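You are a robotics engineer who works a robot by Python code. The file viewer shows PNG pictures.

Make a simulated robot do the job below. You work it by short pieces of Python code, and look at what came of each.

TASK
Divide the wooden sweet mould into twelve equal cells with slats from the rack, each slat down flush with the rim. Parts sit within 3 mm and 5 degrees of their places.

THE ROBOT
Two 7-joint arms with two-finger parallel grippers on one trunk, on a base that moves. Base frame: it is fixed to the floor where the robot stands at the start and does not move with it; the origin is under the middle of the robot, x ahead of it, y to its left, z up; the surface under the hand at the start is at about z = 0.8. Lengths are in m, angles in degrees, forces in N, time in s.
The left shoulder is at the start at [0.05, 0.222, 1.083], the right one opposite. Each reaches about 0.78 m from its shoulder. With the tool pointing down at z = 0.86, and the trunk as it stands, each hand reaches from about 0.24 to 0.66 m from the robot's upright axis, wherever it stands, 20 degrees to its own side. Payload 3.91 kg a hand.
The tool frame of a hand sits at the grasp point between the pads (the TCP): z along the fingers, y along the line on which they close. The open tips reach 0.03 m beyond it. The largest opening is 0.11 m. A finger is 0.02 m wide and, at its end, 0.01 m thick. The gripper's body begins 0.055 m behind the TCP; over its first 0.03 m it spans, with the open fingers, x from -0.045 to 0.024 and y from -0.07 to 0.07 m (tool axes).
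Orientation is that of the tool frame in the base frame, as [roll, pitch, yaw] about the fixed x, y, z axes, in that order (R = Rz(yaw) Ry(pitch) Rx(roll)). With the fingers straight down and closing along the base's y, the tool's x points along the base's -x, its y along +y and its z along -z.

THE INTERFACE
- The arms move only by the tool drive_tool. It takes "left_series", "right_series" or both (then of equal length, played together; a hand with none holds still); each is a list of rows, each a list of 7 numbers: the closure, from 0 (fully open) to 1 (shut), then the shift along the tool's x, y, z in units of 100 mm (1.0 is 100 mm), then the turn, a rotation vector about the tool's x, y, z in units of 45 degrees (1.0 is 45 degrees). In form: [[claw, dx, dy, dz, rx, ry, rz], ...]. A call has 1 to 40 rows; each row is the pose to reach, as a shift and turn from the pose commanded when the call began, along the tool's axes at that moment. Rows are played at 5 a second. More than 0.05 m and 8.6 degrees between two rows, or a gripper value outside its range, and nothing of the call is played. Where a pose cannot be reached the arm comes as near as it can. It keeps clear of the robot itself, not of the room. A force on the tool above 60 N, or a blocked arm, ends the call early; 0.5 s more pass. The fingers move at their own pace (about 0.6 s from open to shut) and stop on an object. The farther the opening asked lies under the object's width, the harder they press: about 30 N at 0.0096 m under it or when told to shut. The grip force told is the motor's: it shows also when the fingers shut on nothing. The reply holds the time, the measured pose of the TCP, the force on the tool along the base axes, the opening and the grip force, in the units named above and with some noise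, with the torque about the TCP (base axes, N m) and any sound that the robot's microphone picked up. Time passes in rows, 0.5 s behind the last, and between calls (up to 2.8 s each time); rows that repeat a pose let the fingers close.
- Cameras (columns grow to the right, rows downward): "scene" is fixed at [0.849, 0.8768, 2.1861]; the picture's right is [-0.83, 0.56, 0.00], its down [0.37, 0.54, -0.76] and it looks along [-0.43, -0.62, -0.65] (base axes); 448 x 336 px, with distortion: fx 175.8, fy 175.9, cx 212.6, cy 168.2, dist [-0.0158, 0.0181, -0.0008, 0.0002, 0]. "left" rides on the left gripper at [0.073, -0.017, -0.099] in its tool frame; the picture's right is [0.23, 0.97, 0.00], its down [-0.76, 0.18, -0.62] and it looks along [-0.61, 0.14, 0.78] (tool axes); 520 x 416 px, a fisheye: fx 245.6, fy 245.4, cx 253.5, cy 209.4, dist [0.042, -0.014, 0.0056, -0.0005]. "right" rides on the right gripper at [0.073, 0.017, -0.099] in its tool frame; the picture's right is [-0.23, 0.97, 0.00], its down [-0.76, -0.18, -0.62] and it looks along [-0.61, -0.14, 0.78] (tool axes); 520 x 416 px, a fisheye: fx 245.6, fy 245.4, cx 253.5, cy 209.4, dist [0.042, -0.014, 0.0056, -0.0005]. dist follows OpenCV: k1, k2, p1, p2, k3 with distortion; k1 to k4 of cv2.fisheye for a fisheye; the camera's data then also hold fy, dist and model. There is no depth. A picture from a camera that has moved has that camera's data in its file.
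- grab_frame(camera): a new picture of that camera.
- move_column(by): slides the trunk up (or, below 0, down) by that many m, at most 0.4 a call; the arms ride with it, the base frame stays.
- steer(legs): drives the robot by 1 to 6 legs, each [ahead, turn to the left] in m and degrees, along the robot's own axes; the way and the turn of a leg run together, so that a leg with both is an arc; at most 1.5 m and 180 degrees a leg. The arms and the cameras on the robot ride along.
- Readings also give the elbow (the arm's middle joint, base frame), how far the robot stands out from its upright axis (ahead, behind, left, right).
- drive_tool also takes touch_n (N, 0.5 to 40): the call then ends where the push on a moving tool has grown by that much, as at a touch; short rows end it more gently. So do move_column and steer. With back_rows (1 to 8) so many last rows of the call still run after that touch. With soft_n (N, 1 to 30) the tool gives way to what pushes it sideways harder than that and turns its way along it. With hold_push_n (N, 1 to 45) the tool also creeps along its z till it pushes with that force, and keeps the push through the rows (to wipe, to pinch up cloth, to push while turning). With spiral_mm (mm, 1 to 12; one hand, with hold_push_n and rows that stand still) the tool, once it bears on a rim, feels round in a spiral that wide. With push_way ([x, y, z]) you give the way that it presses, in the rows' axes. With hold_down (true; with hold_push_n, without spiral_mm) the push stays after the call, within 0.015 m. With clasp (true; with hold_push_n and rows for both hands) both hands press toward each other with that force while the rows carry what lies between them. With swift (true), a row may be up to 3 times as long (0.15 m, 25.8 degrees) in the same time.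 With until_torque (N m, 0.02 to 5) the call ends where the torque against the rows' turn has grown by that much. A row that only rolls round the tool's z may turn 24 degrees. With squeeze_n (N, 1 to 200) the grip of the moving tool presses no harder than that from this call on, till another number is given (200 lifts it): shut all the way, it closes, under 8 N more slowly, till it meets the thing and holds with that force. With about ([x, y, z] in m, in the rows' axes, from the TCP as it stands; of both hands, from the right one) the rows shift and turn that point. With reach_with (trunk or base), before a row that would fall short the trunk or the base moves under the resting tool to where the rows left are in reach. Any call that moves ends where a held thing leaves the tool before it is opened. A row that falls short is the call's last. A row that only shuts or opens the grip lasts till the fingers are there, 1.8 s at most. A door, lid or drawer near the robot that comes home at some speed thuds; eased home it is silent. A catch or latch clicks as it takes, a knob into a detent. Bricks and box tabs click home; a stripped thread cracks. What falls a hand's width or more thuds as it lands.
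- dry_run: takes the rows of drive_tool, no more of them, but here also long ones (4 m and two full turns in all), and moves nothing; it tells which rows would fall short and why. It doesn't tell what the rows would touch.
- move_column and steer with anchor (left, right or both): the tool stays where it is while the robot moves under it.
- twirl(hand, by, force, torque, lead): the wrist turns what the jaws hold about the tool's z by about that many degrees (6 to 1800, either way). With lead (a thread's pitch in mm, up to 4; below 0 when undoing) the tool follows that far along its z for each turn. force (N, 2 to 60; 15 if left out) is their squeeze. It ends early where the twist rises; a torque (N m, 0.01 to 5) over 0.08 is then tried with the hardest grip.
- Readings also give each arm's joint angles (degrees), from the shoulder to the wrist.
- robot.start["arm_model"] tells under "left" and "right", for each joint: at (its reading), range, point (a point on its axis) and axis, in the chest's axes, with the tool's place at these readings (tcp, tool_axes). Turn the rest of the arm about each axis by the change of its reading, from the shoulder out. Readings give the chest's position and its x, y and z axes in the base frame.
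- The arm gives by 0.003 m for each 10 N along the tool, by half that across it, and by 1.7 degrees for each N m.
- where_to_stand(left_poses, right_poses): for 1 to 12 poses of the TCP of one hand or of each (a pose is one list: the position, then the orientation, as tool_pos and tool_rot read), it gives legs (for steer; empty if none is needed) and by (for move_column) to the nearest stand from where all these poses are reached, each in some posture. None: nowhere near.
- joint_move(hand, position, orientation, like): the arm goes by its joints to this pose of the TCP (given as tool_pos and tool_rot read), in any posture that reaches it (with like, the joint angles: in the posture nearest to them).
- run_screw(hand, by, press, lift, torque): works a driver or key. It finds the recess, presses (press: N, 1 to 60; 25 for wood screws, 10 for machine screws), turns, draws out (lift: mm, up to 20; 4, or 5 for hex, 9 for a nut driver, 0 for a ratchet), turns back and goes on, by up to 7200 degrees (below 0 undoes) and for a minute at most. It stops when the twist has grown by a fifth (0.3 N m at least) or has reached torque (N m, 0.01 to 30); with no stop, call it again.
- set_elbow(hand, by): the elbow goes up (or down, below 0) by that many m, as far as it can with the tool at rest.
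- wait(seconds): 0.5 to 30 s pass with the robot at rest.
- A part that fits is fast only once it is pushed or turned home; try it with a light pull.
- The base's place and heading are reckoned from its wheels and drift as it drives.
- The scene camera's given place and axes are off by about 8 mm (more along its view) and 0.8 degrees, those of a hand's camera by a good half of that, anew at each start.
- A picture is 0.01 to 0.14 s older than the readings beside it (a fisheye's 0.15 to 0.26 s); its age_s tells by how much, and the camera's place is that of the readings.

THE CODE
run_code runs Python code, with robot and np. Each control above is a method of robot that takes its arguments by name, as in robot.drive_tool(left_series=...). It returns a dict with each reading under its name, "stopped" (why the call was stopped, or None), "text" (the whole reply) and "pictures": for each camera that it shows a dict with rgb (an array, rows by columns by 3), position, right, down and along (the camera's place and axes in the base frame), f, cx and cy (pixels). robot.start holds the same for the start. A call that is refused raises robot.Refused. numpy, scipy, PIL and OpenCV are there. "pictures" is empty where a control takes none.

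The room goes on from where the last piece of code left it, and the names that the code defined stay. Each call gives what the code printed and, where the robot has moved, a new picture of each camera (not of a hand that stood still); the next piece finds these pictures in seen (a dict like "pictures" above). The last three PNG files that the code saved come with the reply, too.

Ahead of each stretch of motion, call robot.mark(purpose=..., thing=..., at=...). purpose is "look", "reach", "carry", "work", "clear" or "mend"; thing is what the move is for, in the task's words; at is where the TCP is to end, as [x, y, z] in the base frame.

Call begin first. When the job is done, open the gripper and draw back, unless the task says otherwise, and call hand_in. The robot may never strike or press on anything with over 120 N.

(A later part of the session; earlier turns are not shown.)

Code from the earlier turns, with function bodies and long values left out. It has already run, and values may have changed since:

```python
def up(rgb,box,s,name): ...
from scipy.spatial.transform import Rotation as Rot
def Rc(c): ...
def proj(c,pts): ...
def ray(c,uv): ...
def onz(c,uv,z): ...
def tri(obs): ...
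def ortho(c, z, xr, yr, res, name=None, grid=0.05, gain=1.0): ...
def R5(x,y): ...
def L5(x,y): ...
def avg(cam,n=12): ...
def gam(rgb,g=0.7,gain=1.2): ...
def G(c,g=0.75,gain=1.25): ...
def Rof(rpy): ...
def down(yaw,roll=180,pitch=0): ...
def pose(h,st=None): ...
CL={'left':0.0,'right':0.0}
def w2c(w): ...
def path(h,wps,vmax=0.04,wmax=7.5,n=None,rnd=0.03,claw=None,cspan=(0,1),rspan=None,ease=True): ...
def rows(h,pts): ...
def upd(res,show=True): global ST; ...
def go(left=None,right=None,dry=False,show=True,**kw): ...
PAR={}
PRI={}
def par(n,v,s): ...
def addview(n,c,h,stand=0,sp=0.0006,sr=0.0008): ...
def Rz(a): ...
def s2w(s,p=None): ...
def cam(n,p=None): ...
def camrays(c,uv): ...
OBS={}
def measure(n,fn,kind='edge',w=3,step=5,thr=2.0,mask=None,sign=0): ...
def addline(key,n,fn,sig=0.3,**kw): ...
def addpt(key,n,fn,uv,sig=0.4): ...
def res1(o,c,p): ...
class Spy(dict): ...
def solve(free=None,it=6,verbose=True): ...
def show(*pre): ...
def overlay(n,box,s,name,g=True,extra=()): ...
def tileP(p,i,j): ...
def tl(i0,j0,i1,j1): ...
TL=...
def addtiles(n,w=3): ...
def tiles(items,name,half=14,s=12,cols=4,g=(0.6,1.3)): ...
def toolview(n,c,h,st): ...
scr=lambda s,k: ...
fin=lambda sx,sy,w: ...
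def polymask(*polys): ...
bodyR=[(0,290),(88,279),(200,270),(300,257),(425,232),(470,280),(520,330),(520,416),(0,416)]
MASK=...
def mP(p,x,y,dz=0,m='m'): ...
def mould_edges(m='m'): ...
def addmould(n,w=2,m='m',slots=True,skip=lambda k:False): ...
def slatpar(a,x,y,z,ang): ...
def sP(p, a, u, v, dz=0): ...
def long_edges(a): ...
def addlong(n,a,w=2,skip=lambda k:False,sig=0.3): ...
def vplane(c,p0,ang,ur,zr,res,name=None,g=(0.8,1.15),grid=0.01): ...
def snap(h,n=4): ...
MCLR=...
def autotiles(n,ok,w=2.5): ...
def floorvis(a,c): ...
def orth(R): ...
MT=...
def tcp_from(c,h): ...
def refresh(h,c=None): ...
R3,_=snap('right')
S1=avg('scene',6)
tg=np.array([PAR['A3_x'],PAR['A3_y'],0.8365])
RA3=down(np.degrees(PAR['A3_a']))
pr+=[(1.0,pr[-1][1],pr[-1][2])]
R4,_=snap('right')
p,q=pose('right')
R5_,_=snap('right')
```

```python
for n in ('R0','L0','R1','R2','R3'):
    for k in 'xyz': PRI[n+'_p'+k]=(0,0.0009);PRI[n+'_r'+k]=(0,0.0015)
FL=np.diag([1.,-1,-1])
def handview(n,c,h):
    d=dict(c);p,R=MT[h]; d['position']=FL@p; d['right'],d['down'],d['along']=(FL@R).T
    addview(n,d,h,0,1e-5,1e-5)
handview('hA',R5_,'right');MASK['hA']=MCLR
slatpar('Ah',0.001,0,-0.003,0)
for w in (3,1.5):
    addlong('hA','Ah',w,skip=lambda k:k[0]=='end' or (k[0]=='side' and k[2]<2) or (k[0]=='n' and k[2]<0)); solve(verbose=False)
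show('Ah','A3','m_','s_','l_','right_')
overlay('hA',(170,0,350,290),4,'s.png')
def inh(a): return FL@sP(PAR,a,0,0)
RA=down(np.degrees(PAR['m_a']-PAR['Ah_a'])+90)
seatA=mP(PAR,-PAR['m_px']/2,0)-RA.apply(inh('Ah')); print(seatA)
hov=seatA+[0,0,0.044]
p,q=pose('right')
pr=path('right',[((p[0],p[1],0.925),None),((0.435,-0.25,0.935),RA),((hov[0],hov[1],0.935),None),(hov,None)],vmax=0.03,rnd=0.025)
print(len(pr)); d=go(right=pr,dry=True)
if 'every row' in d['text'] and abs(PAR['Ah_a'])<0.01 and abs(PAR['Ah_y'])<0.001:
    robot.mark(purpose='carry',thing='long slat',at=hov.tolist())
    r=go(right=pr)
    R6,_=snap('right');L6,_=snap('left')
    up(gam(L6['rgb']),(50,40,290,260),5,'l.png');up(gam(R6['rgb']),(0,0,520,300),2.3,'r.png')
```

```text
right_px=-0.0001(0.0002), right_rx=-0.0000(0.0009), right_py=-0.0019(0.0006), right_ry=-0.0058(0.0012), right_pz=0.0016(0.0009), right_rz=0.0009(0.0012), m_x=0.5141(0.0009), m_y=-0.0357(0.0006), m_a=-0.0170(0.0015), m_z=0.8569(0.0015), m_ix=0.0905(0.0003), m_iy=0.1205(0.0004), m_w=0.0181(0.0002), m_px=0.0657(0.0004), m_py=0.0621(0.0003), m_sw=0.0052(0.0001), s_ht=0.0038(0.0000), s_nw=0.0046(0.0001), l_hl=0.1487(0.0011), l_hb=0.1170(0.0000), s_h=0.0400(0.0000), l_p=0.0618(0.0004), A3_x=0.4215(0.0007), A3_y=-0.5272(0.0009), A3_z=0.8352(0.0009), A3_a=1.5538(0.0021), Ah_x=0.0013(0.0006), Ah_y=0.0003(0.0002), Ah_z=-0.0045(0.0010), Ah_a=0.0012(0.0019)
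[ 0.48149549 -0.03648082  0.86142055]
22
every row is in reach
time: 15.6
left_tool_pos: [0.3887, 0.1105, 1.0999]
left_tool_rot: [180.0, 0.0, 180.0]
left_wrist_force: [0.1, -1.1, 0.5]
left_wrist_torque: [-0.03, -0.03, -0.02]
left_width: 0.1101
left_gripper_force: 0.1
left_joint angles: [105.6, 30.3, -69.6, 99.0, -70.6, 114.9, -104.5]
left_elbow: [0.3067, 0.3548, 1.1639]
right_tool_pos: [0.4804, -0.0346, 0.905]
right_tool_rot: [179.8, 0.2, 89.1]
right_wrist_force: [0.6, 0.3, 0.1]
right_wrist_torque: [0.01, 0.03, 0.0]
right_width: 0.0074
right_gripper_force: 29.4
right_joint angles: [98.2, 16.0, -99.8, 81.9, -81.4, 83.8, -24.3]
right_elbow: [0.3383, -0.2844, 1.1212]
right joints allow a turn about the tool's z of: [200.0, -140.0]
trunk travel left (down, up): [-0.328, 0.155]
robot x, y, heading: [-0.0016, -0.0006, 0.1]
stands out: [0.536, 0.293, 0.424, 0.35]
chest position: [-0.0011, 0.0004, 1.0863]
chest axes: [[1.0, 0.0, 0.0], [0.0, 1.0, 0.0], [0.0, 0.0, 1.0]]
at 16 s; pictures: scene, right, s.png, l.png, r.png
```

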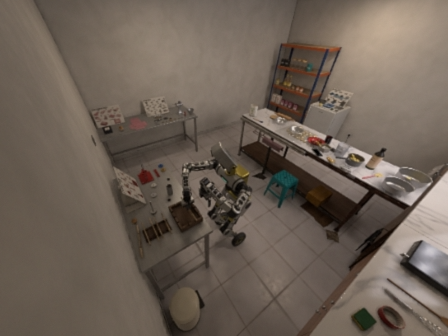

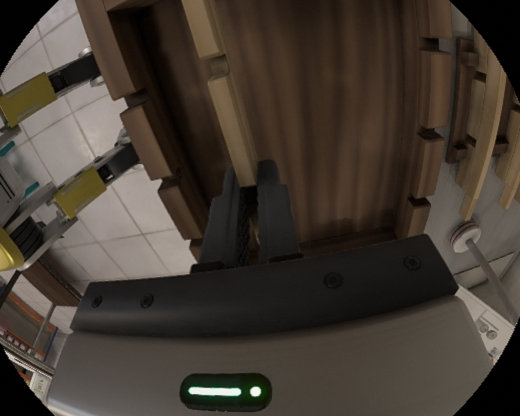

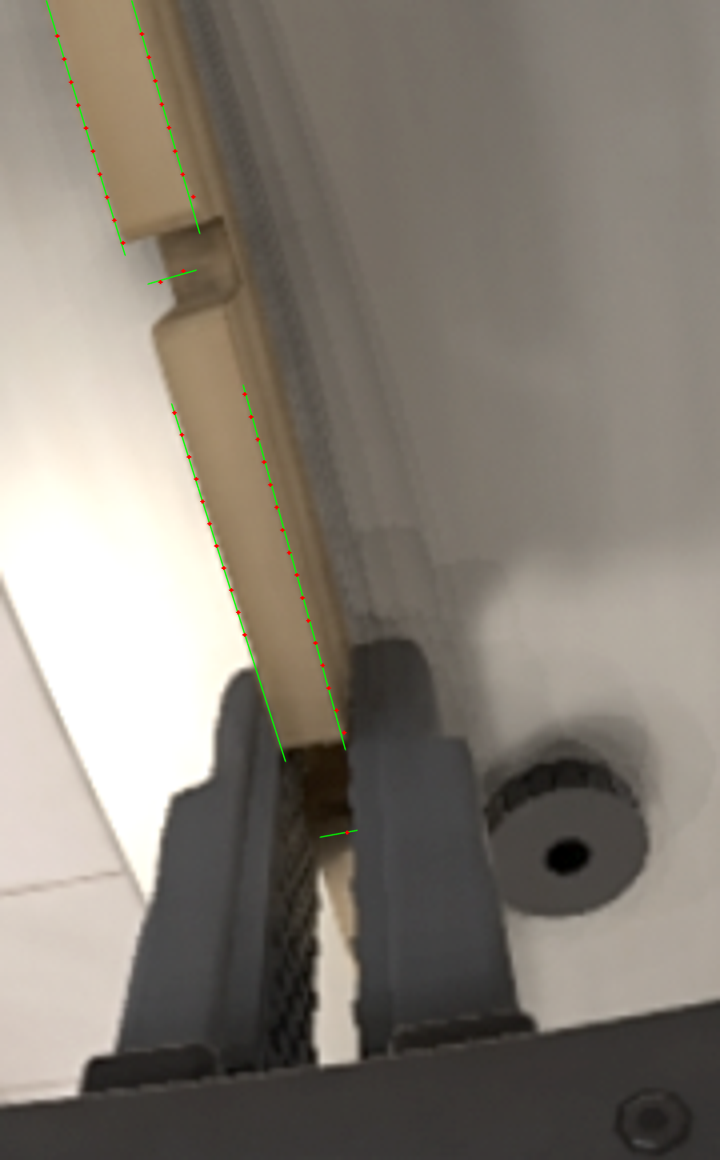

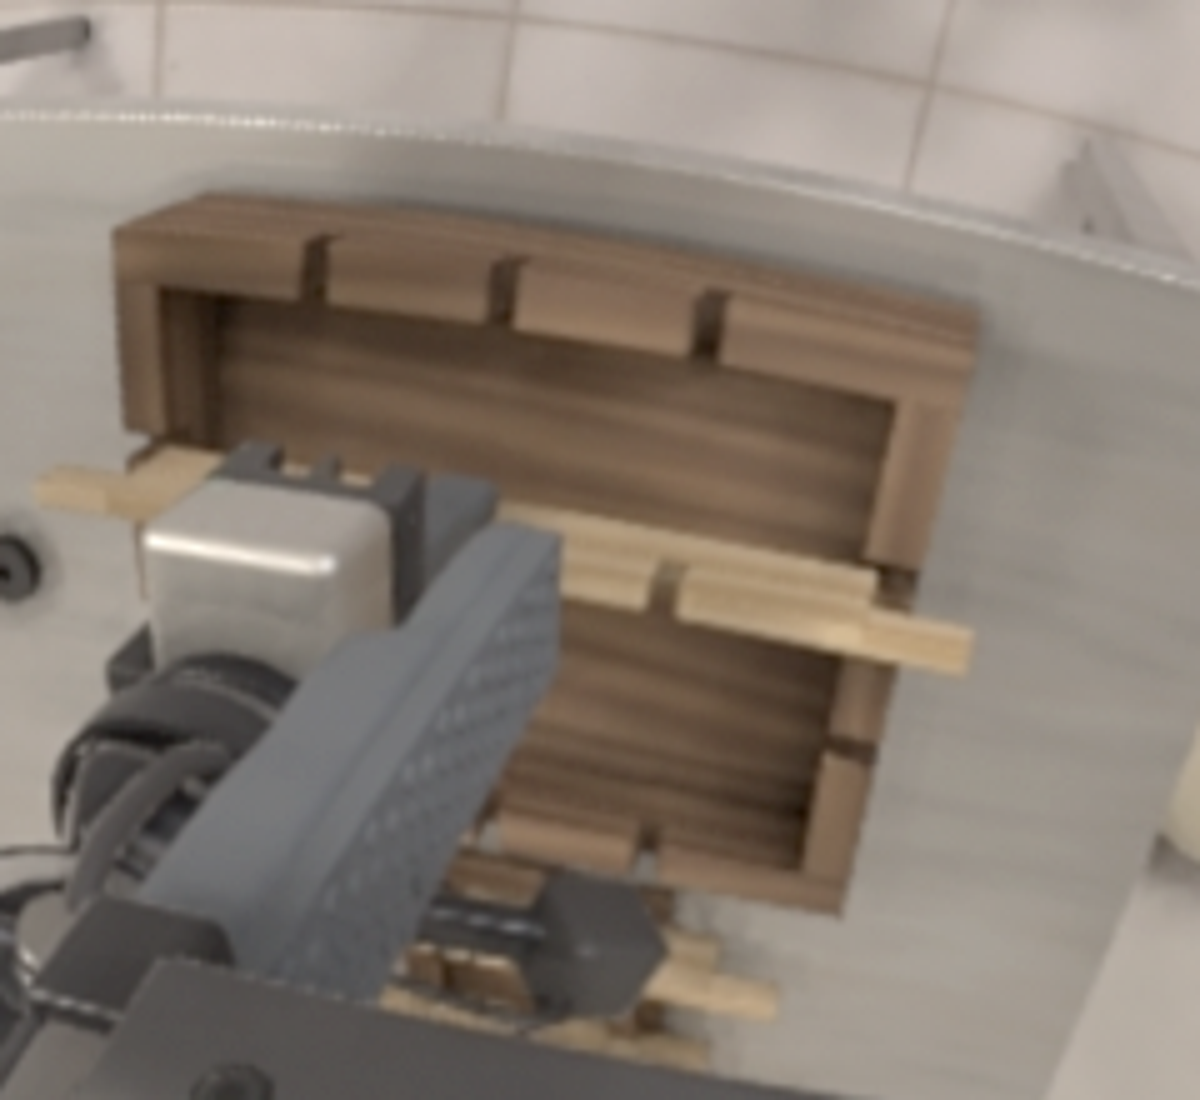

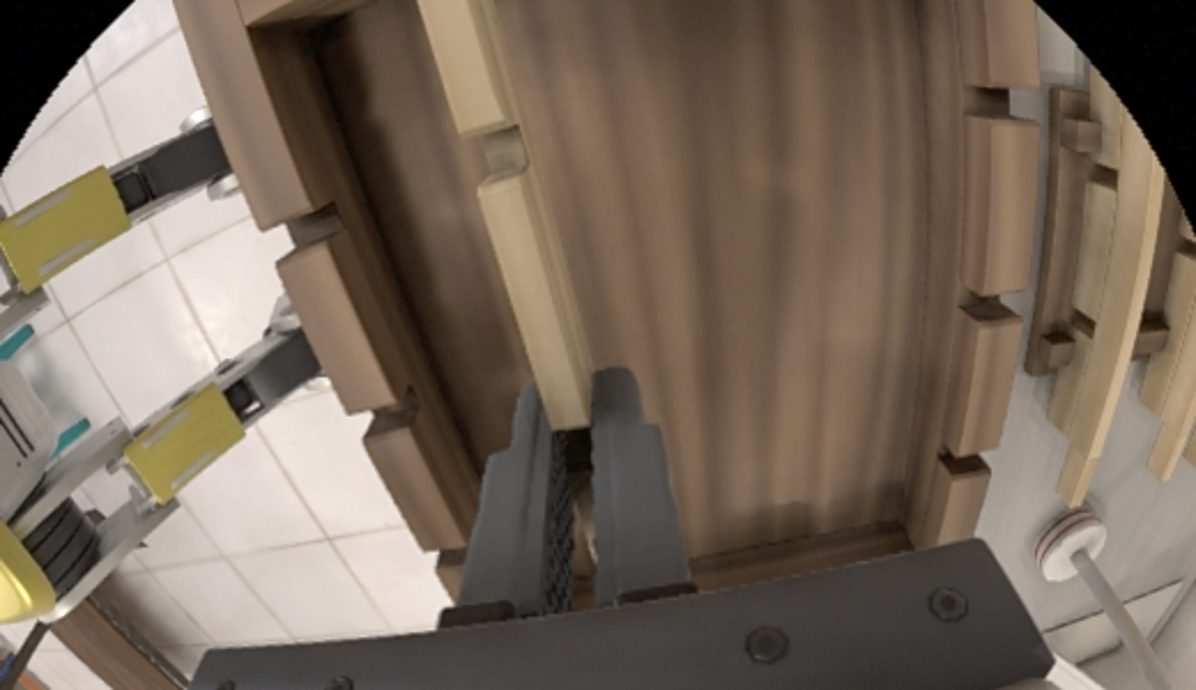

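```python
def sP(p,a,u,v,dz=0):
    t=p[a+'_t'] if (a+'_t') in p else 0; l=p[a+'_l'] if (a+'_l') in p else 0
    return np.array([p[a+'_x'],p[a+'_y'],p[a+'_z']])+Rz(p[a+'_a'])@np.array([u-t*dz,v+l*dz,dz+t*u])
def dropobs(f):
    for k in [k for k in OBS if f(k)]: del OBS[k]
dropobs(lambda k:k[0]=='hA')
def addv(n,c,h,stand=0): addview(n,c,h,stand,0.0012,0.002)
addv('R6',R6,'right');addv('L6',L6,'left')
MASK['R6']=MCLR
MASK['L6']=MASK['L0']|polymask([(92,134),(100,126),(150,134),(152,146),(135,175),(60,240),(56,190),(76,146)],[(135,210),(180,212),(186,235),(135,250)])
p,q=refresh('right',R6); print(p,q.as_euler('xyz',degrees=True))
c0=p+q.apply([0.0053,0,0.003]); slatpar('A6',c0[0],c0[1],c0[2],np.radians(89.1)); par('A6_t',0,0.01);par('A6_l',0,0.004)
PAR['s_h']=0.036;par('s_e',0.014,0.003);PAR['l_hb']=0.1185
def long_low(a,s):  # lower outline on the face at side s
    E={}
    for k in range(6):
        E['bot',s,k]=lambda p,k=k:(sP(p,a,(k/3-1)*(p['l_hb']-.004),s*p['s_ht'],-p['s_h']),sP(p,a,((k+1)/3-1)*(p['l_hb']-.004),s*p['s_ht'],-p['s_h']))
    for e in (-1,1):
        E['bend',s,e]=lambda p,e=e:(sP(p,a,e*p['l_hb'],s*p['s_ht'],-p['s_h']+.003),sP(p,a,e*p['l_hb'],s*p['s_ht'],-p['s_e']-.003))
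        E['ear',s,e]=lambda p,e=e:(sP(p,a,e*(p['l_hb']+.004),s*p['s_ht'],-p['s_e']),sP(p,a,e*(p['l_hl']-.003),s*p['s_ht'],-p['s_e']))
    return E
ex=[f(PAR) for f in {**long_edges('A6'),**long_low('A6',1)}.values()]+[f(PAR) for f in mould_edges().values()]
overlay('R6',(40,0,480,280),2.8,'r.png',extra=ex);overlay('L6',(50,70,260,230),6,'l.png',extra=ex)
```

```text
[ 0.47883398 -0.03512553  0.9052245 ] [1.79797103e+02 1.45121023e-01 8.88773918e+01]
at 16 s; pictures: r.png, l.png
```

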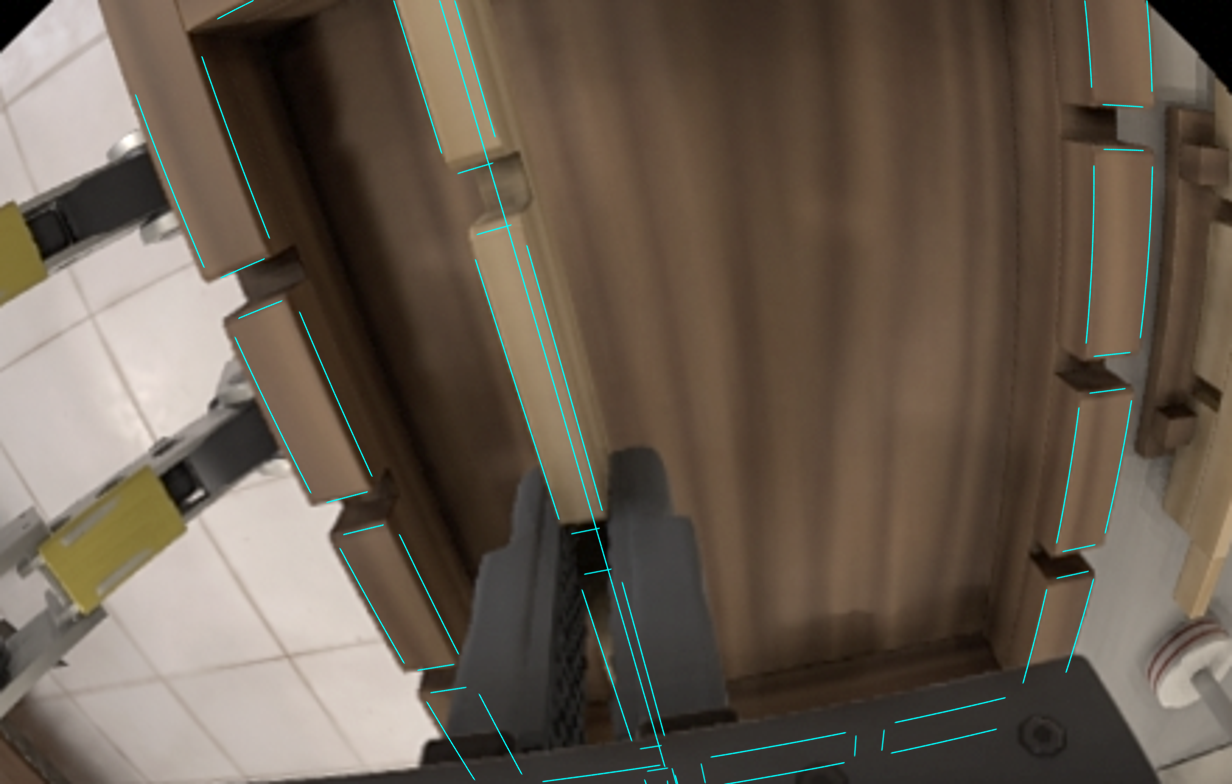

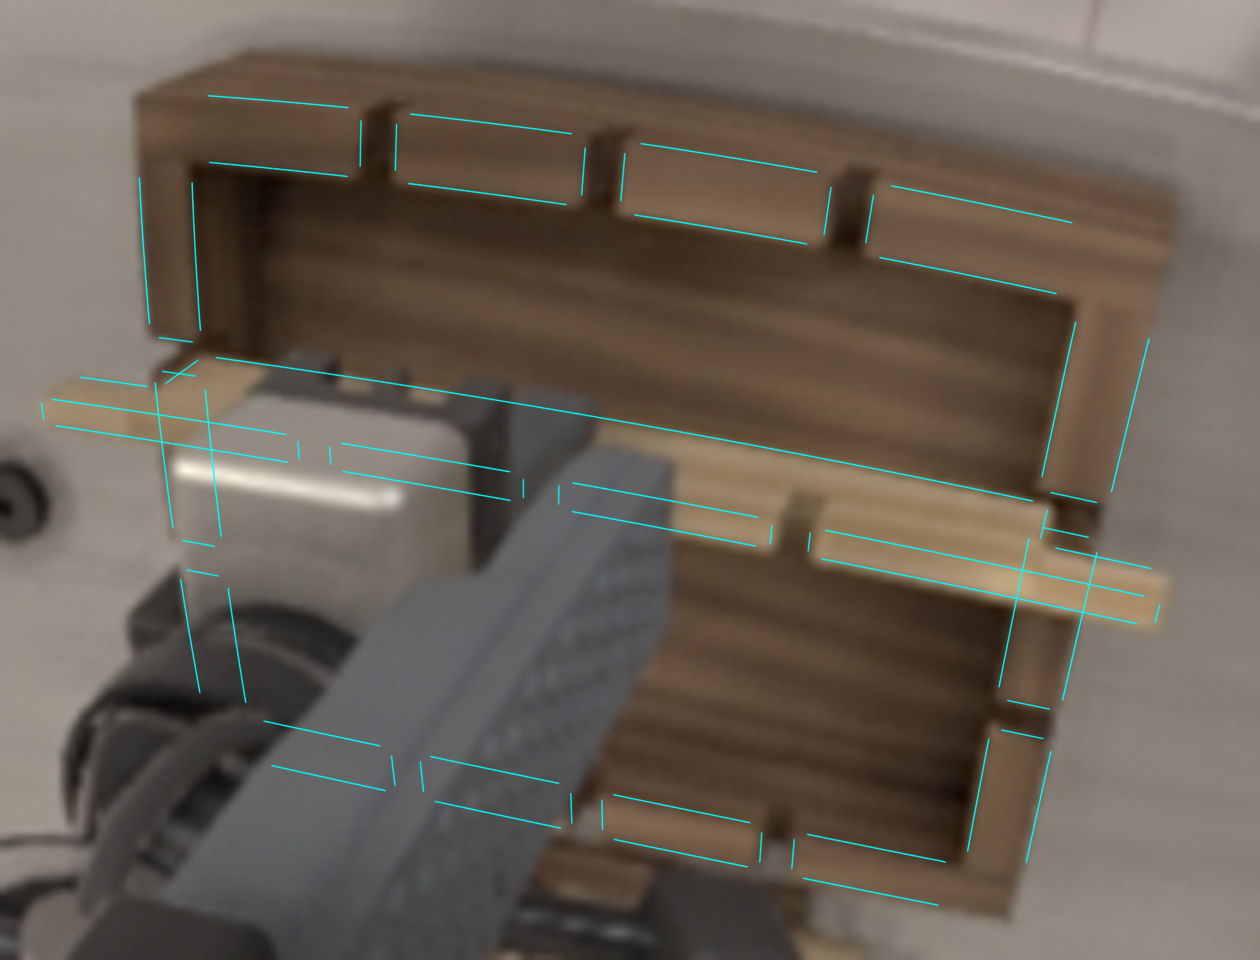

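```python
par('s_h',0.036,0.003);par('l_hb',0.1185,0.003)
PAR['A6_y']+=0.0012
def addlow(n,a,s,w=2,skip=lambda k:False,E=None):
    for k,f in (E or long_low)(a,s).items():
        OBS.pop((n,(a,)+k),None)
        if not skip(k): addline((a,)+k,n,f,w=w,step=5,thr=3,mask=MASK.get(n),sig=0.3)
def rel(a,tx,ty,ta,hl=0.13,m='m'):
    """slat a against its seat, in mould axes (mm)"""
    R=Rz(-PAR[m+'_a']);o=mP(PAR,tx,ty,0,m)
    c=R@(sP(PAR,a,0,0)-o); da=(PAR[a+'_a']-PAR[m+'_a']-ta+np.pi/2)%np.pi-np.pi/2
    print(a,'offset mm',np.round(c*1000,2),'yaw deg %.2f (%.2f mm at end)'%(np.degrees(da),da*hl*1000),'tilt deg %.2f'%np.degrees(PAR.get(a+'_t',0)))
    return o-sP(PAR,a,0,0),-da
MASK['L6']|=polymask([(70,120),(95,125),(90,150),(68,150)])*False
TL['L6']=TL['L0']
addtiles('L6',2.5)
for w in (2.5,1.5,1.2):
    addlong('R6','A6',w,skip=lambda k:k[0]=='end' or (k[0]=='side' and k[2]<2) or (k[0]=='n' and k[2]<0))
    addlong('L6','A6',min(w,2),skip=lambda k:(k[0]=='side' and k[1]==1))
    addlow('L6','A6',1,min(w,2),skip=lambda k:k==('bend',1,-1))
    addmould('R6',min(w,2),skip=lambda k:k[0] in('Y','sY'))
    addmould('L6',min(w,2),skip=lambda k:(k[0] in('Y',) and k[3]==1) or (k[0]=='sY' and k[3]<0 and (k[1]==-1 or k[2]==1)) or (k[0]=='X' and k[1]==1))
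    solve()
show('A6','m_','s_','l_','right_','left_','R6','L6')
rel('A6',-PAR['m_px']/2,0,np.pi/2)
overlay('R6',(40,0,480,280),2.8,'r.png');overlay('L6',(50,70,260,230),6,'l.png')
```

```text
R0 225 mad 0.15; L6 202 mad 0.13; R6 114 mad 0.23; R2 137 mad 0.14; R3 153 mad 0.12; tL0 14 mad 0.31; tR1 6 mad 0.24; tR0 14 mad 0.16; R1 241 mad 0.15; L0 197 mad 0.13; 
R0 225 mad 0.15; L6 202 mad 0.13; R6 144 mad 0.22; R2 137 mad 0.14; R3 153 mad 0.11; tL0 14 mad 0.31; tR1 6 mad 0.24; tR0 14 mad 0.16; R1 241 mad 0.14; L0 197 mad 0.14; 
R0 225 mad 0.15; L6 202 mad 0.14; R6 130 mad 0.16; R2 137 mad 0.15; R3 153 mad 0.11; tL0 14 mad 0.32; tR1 6 mad 0.24; tR0 14 mad 0.16; R1 241 mad 0.14; L0 197 mad 0.14; 
left_px=0.0016(0.0002), left_rx=-0.0009(0.0013), left_py=-0.0024(0.0006), left_ry=0.0020(0.0014), left_pz=-0.0034(0.0008), left_rz=-0.0040(0.0013), right_px=0.0000(0.0002), right_rx=0.0002(0.0008), right_py=-0.0020(0.0005), right_ry=-0.0066(0.0011), right_pz=0.0018(0.0008), right_rz=0.0005(0.0011), m_x=0.5136(0.0006), m_y=-0.0356(0.0005), m_a=-0.0170(0.0014), m_z=0.8573(0.0011), m_ix=0.0904(0.0002), m_iy=0.1203(0.0003), m_w=0.0182(0.0001), m_px=0.0657(0.0004), m_py=0.0618(0.0002), m_sw=0.0052(0.0001), s_ht=0.0038(0.0000), s_nw=0.0046(0.0001), l_hl=0.1488(0.0005), l_hb=0.1190(0.0005), s_h=0.0373(0.0005), l_p=0.0617(0.0003), R6_px=0.0012(0.0007), R6_rx=0.0025(0.0011), R6_py=-0.0007(0.0005), R6_ry=-0.0022(0.0012), R6_pz=-0.0004(0.0006), R6_rz=-0.0026(0.0010), L6_px=-0.0002(0.0006), L6_rx=0.0011(0.0012), L6_py=0.0006(0.0006), L6_ry=-0.0001(0.0011), L6_pz=-0.0004(0.0005), L6_rz=-0.0008(0.0011), A6_x=0.4798(0.0006), A6_y=-0.0283(0.0005), A6_z=0.9013(0.0010), A6_a=1.5524(0.0016), A6_t=-0.0054(0.0024), A6_l=-0.0002(0.0040), s_e=0.0153(0.0006)
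A6 offset mm [-1.06  6.71 44.01] yaw deg -0.08 (-0.17 mm at end) tilt deg -0.31
at 16 s; pictures: r.png, l.png
```

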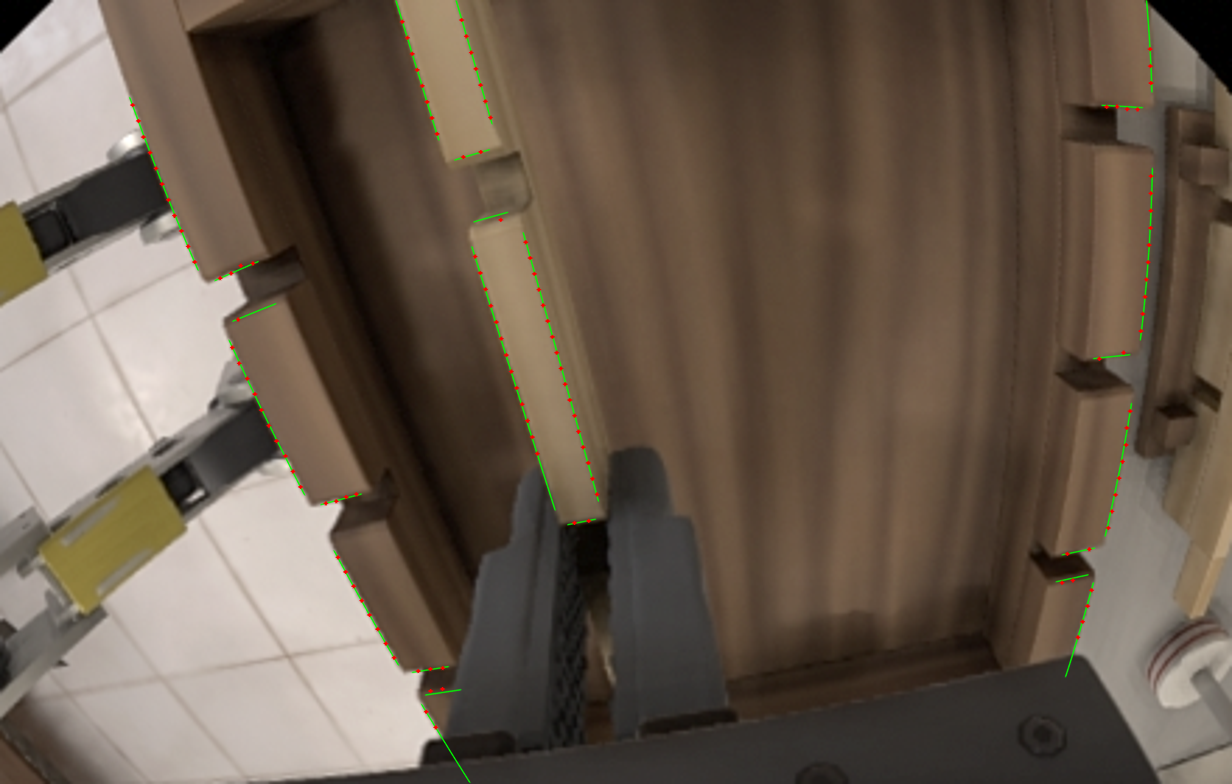

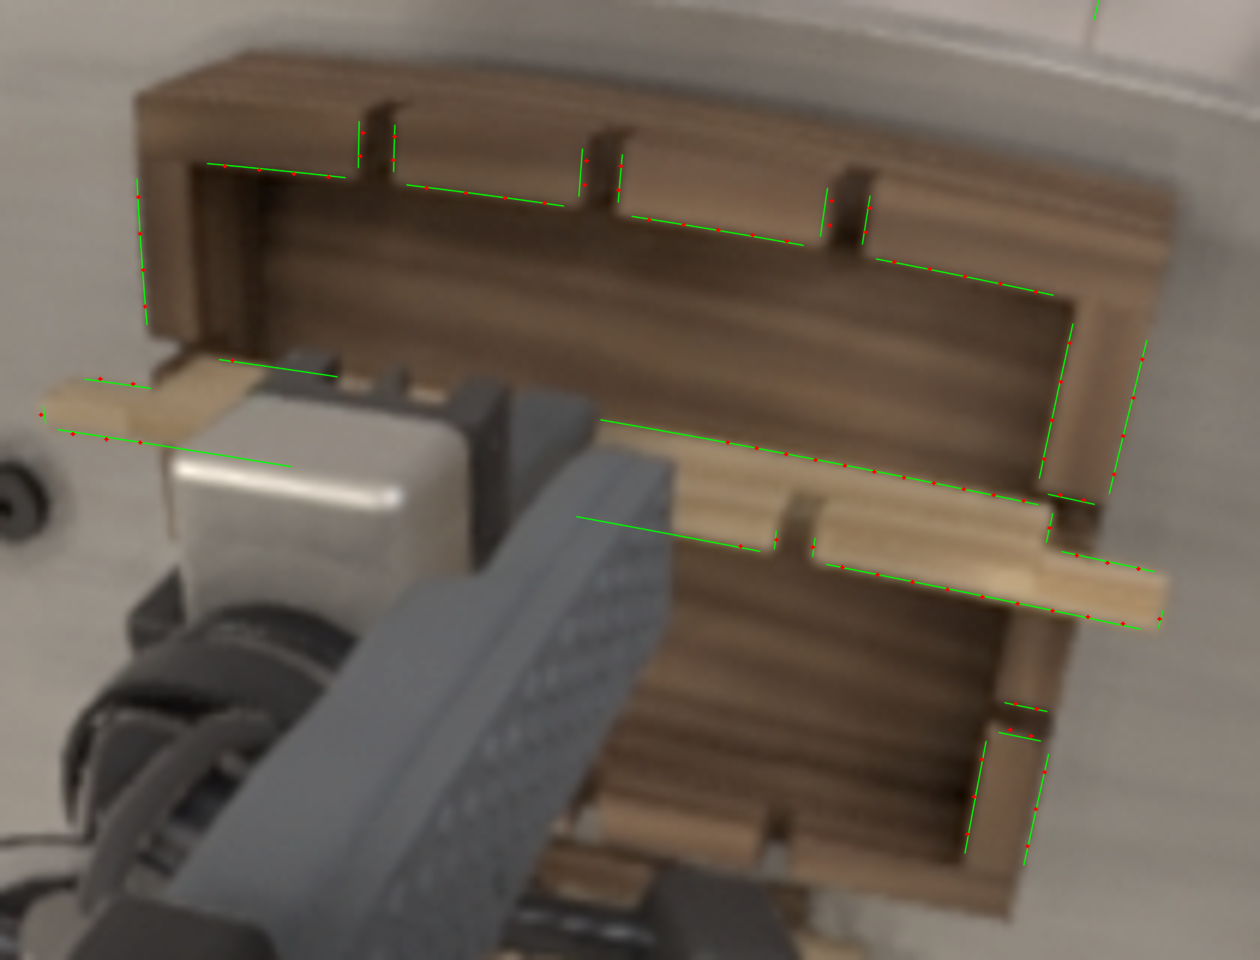

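```python
def nudge(h,d,dyaw,zs,lat,claw=None,pivot=None,dtilt=None,**kw):
    """relative move: lateral part d[:2] and turn spread by 'lat', heights zs"""
    p,q=pose(h); pts=[]
    for z,f in zip(zs,lat):
        rv=np.array([0,0,dyaw])+(0 if dtilt is None else np.array(dtilt))
        pts.append((CL[h] if claw is None else claw,p+[d[0]*f,d[1]*f,z],Rot.from_rotvec(rv*f)*q))
    return go(**{h:pts},**kw)
def brief(r,h): print({k.replace(h+'_',''):r[k] for k in r if k.startswith(h) and k.split('_',1)[-1] in('tool_pos','tool_rot','wrist_force','wrist_torque','width','gripper_force')},'stopped:',r['stopped'],[l for l in r['text'].split('\n') if 'sound' in l or 'heard' in l])
d,da=rel('A6',-PAR['m_px']/2,0,np.pi/2)
p,q=pose('right')
robot.mark(purpose='carry',thing='long slat',at=(p+[d[0],d[1],-0.019]).tolist())
r=nudge('right',d,da,[-0.0005,-0.002,-0.005,-0.010,-0.015,-0.019],[0.4,0.9,1,1,1,1],touch_n=3,show=False); brief(r,'right')
R7,_=snap('right');L7,_=snap('left')
addv('R7',R7,'right');addv('L7',L7,'left');MASK['R7']=MCLR;MASK['L7']=MASK['L6']
def seed(a,b,dp,da=0):
    slatpar(a,PAR[b+'_x']+dp[0],PAR[b+'_y']+dp[1],PAR[b+'_z']+dp[2],PAR[b+'_a']+da); par(a+'_t',PAR.get(b+'_t',0),0.02);par(a+'_l',0,0.004)
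def seedview(n,o):
    for k in ('px','py','pz','rx','ry','rz'): PAR[n+'_'+k]=PAR[o+'_'+k]
p7,q7=refresh('right',R7); print(p7-p)
seed('A7','A6',p7-p,da); seedview('R7','R6');seedview('L7','L6')
ex=[f(PAR) for f in {**long_edges('A7'),**long_low('A7',1)}.values()]+[f(PAR) for f in mould_edges().values()]
overlay('R7',(40,0,480,280),2.8,'r.png',extra=ex);overlay('L7',(50,70,260,230),6,'l.png',extra=ex)
```

```text
A6 offset mm [-1.06  6.71 44.01] yaw deg -0.08 (-0.17 mm at end) tilt deg -0.31
{'tool_pos': [0.4824, -0.0427, 0.8858], 'tool_rot': [-179.5, 0.2, 89.1], 'wrist_force': [-1.7, -0.1, 1.0], 'wrist_torque': [-0.16, 0.09, -0.3], 'width': 0.0074, 'gripper_force': 30.4} stopped: None []
[ 0.00325618 -0.00758561 -0.01953923]
at 17 s; pictures: scene, right, r.png, l.png
```

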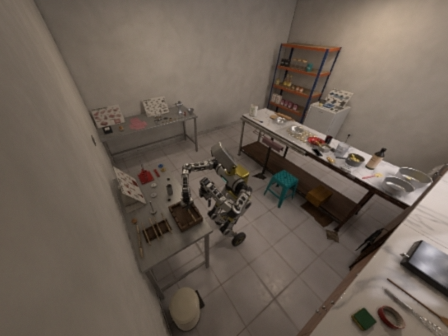

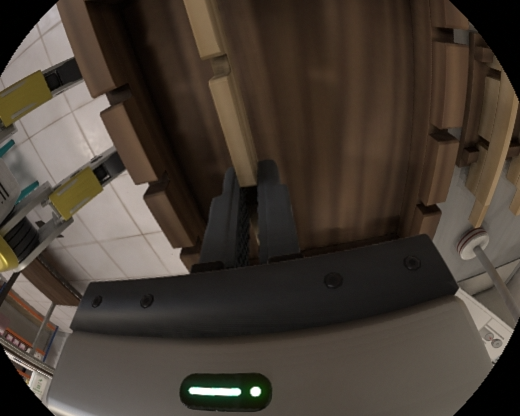

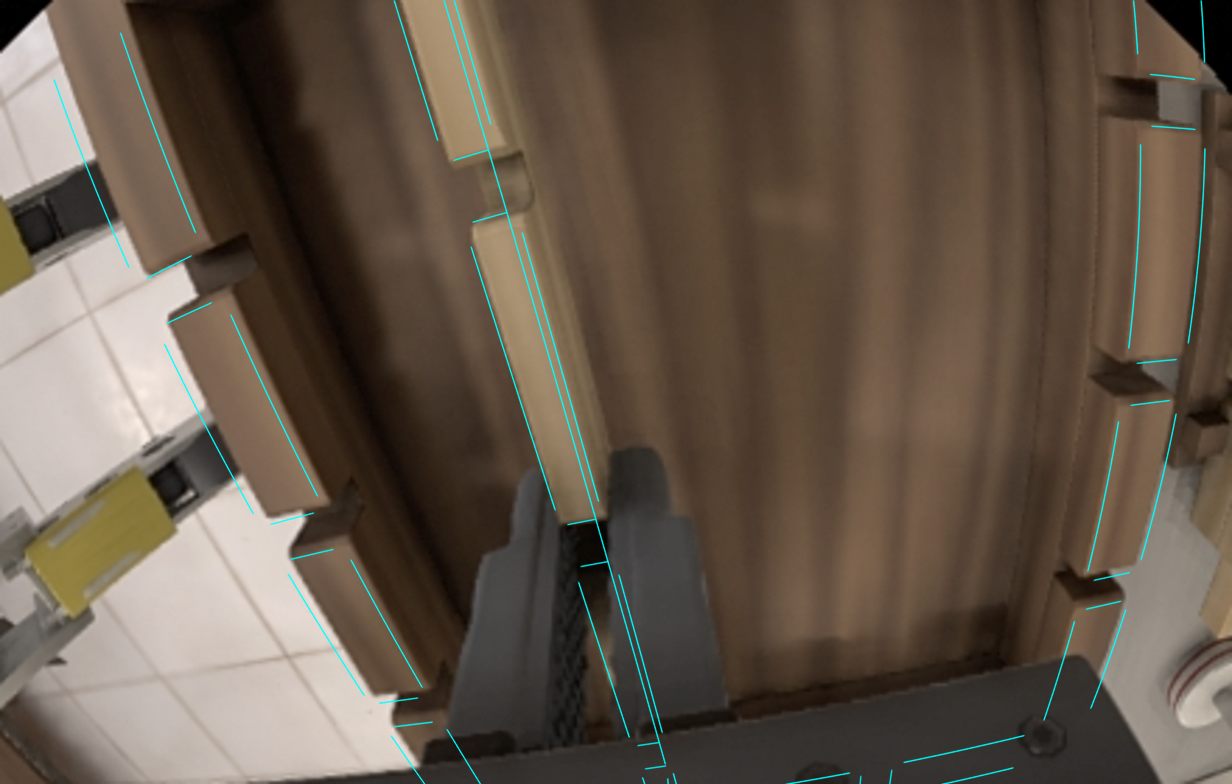

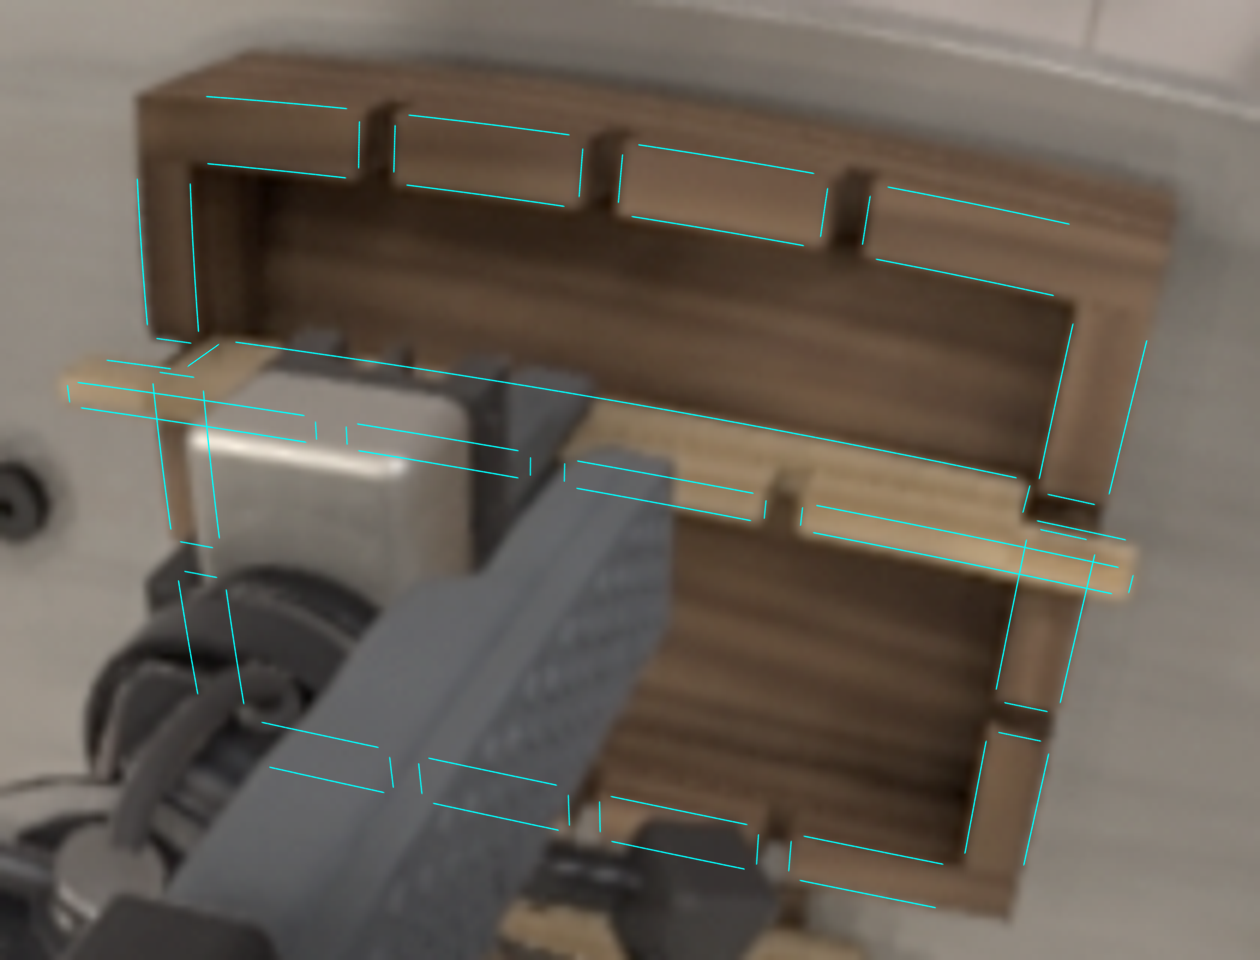

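```python
TL['L7']=TL['L0'];addtiles('L7',2.5)
PAR['R7_px']-=0.0015; PAR['A7_x']-=0.0012
for w in (3,2,1.5,1.2):
    addlong('R7','A7',w,skip=lambda k:k[0]=='end' or (k[0]=='side' and k[2]<2) or (k[0]=='n' and k[2]<0))
    addlong('L7','A7',min(w,2),skip=lambda k:(k[0]=='side' and k[1]==1))
    addlow('L7','A7',1,min(w,2),skip=lambda k:k in (('bend',1,-1),('ear',1,1)))
    addmould('R7',w,skip=lambda k:k[0] in('Y','sY'))
    addmould('L7',min(w,2),skip=lambda k:(k[0] in('Y',) and k[3]==1) or (k[0]=='sY' and k[3]<0 and (k[1]==-1 or k[2]==1)) or (k[0]=='X' and k[1]==1))
    solve(verbose=w<1.3,it=4)
show('A7','m_','s_','l_','R7','L7')
d,da=rel('A7',-PAR['m_px']/2,0,np.pi/2)
overlay('R7',(0,0,480,280),2.6,'r.png');overlay('L7',(50,70,260,230),6,'l.png')
```

```text
R0 225 mad 0.15; L6 202 mad 0.14; L7 201 mad 0.13; R6 130 mad 0.15; R2 137 mad 0.14; R3 153 mad 0.12; tL0 14 mad 0.33; tR1 6 mad 0.26; R7 127 mad 0.13; tR0 14 mad 0.17; R1 241 mad 0.14; L0 197 mad 0.14; 
m_x=0.5139(0.0005), m_y=-0.0357(0.0005), m_a=-0.0172(0.0013), m_z=0.8566(0.0010), m_ix=0.0905(0.0002), m_iy=0.1204(0.0002), m_w=0.0182(0.0001), m_px=0.0658(0.0003), m_py=0.0619(0.0001), m_sw=0.0053(0.0001), s_ht=0.0038(0.0000), s_nw=0.0049(0.0000), l_hl=0.1491(0.0004), l_hb=0.1192(0.0004), s_h=0.0378(0.0004), l_p=0.0618(0.0002), s_e=0.0158(0.0005), R7_px=-0.0001(0.0006), R7_rx=0.0023(0.0010), R7_py=-0.0005(0.0005), R7_ry=0.0010(0.0012), R7_pz=0.0016(0.0005), R7_rz=-0.0025(0.0009), L7_px=-0.0004(0.0005), L7_rx=0.0008(0.0011), L7_py=0.0007(0.0005), L7_ry=-0.0003(0.0010), L7_pz=-0.0005(0.0005), L7_rz=-0.0006(0.0010), A7_x=0.4821(0.0005), A7_y=-0.0363(0.0005), A7_z=0.8835(0.0010), A7_a=1.5458(0.0016), A7_t=-0.0043(0.0026), A7_l=-0.0022(0.0036)
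A7 offset mm [ 1.11 -1.1  26.91] yaw deg -0.45 (-1.01 mm at end) tilt deg -0.25
at 17 s; pictures: r.png, l.png
```

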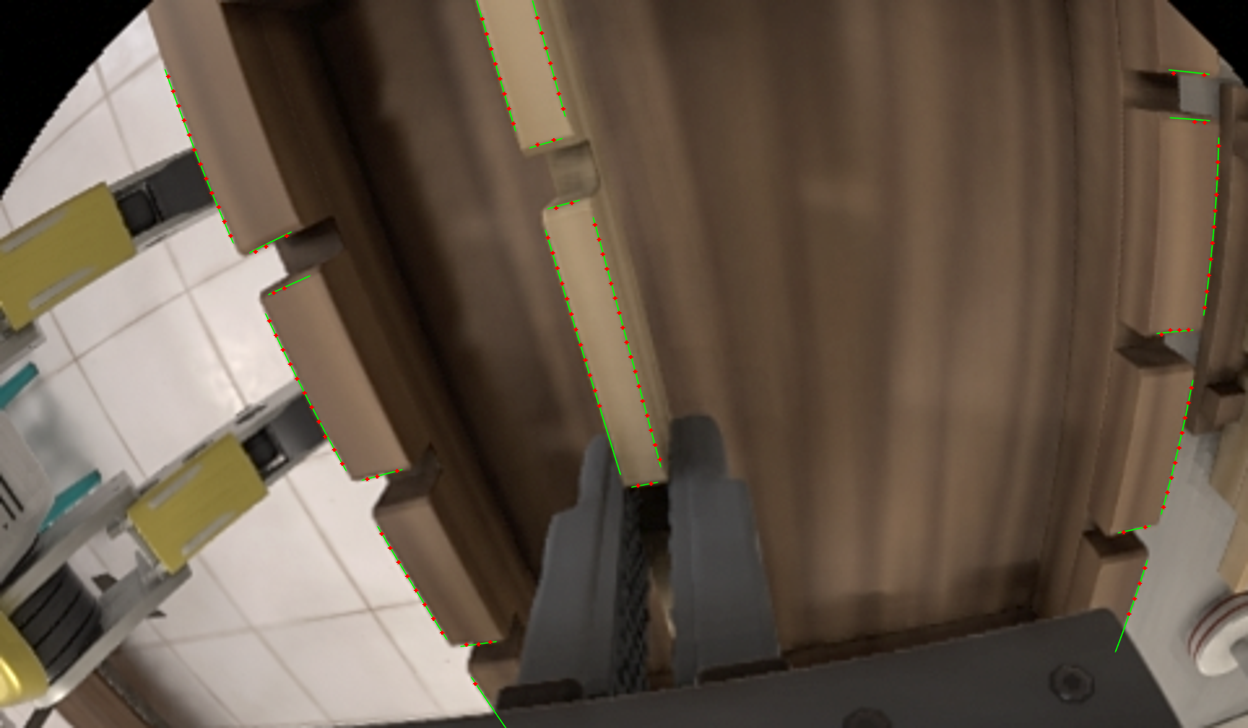

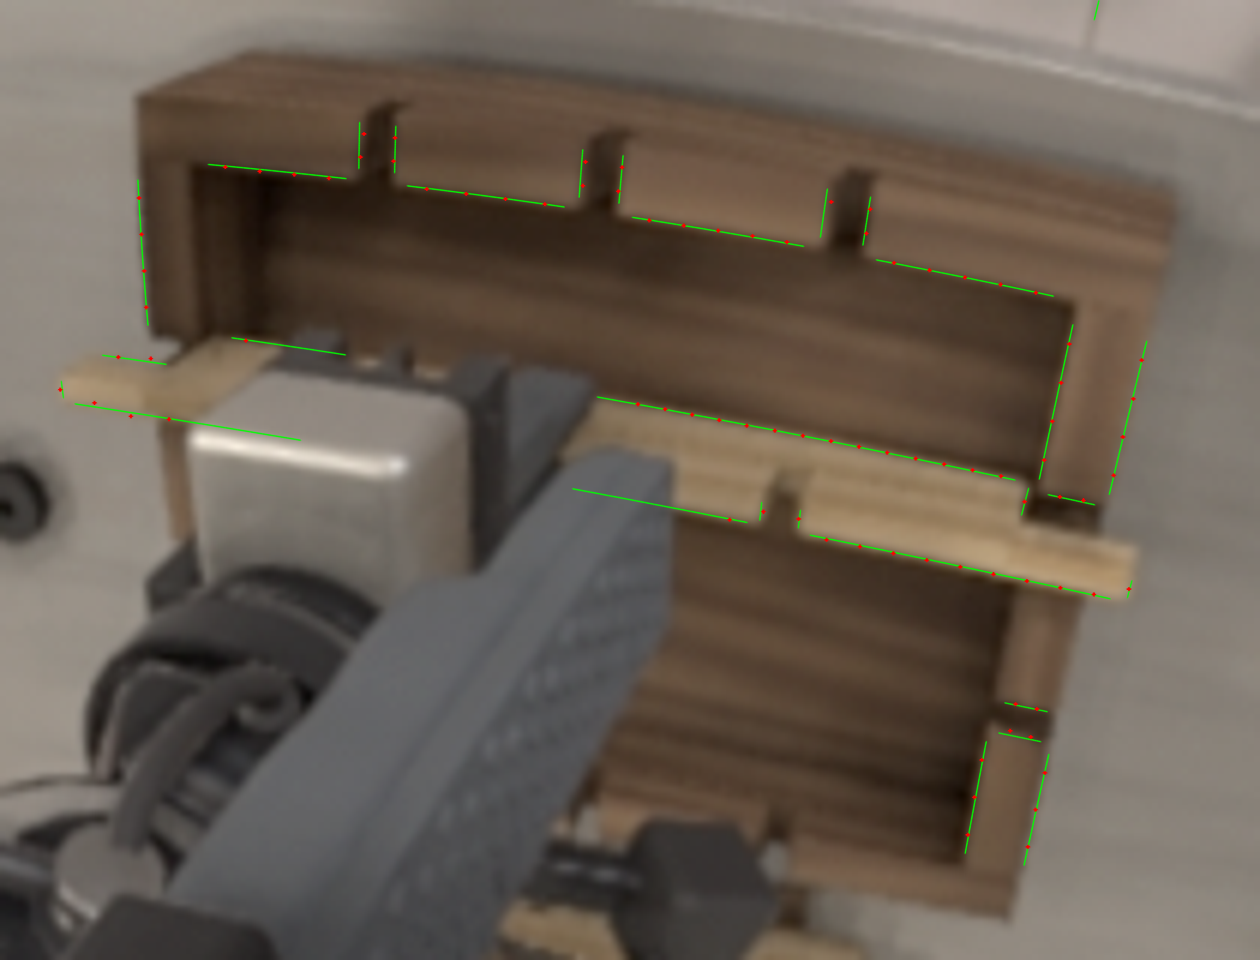

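```python
p,q=pose('right')
robot.mark(purpose='carry',thing='long slat',at=(p+[-0.0015,0.0011,-0.027]).tolist())
zs=[-0.0005,-0.003,-0.007,-0.010,-0.013,-0.016,-0.020,-0.023,-0.0255,-0.027,-0.028]
r=nudge('right',[-0.0015,0.0011],0,zs,[0.8]+[1]*10,touch_n=4,show=False); brief(r,'right')
R8,_=snap('right');L8,_=snap('left')
addv('R8',R8,'right');addv('L8',L8,'left');MASK['R8']=MCLR;MASK['L8']=MASK['L6']
p8,q8=refresh('right',R8); print(p8-p)
seed('A8','A7',p8-p,0.008); seedview('R8','R7');seedview('L8','L7')
ex=[f(PAR) for f in {**long_edges('A8'),**long_low('A8',1)}.values()]+[f(PAR) for f in mould_edges().values()]
overlay('R8',(0,0,480,280),2.6,'r.png',extra=ex);overlay('L8',(50,70,260,230),6,'l.png')
```

```text
{'tool_pos': [0.4805, -0.0422, 0.881], 'tool_rot': [-179.8, 0.5, 89.4], 'wrist_force': [0.8, -0.3, -0.2], 'wrist_torque': [-0.03, 0.0, -0.14], 'width': 0.0074, 'gripper_force': 29.4} stopped: stopped in row 5 (right hand): the force on the tool changed by as much as was asked; the commanded pose now lies on the row's line, as far along as the tool got []
[-0.00221501  0.00106063 -0.00467024]
at 19 s; pictures: scene, right, r.png, l.png
```

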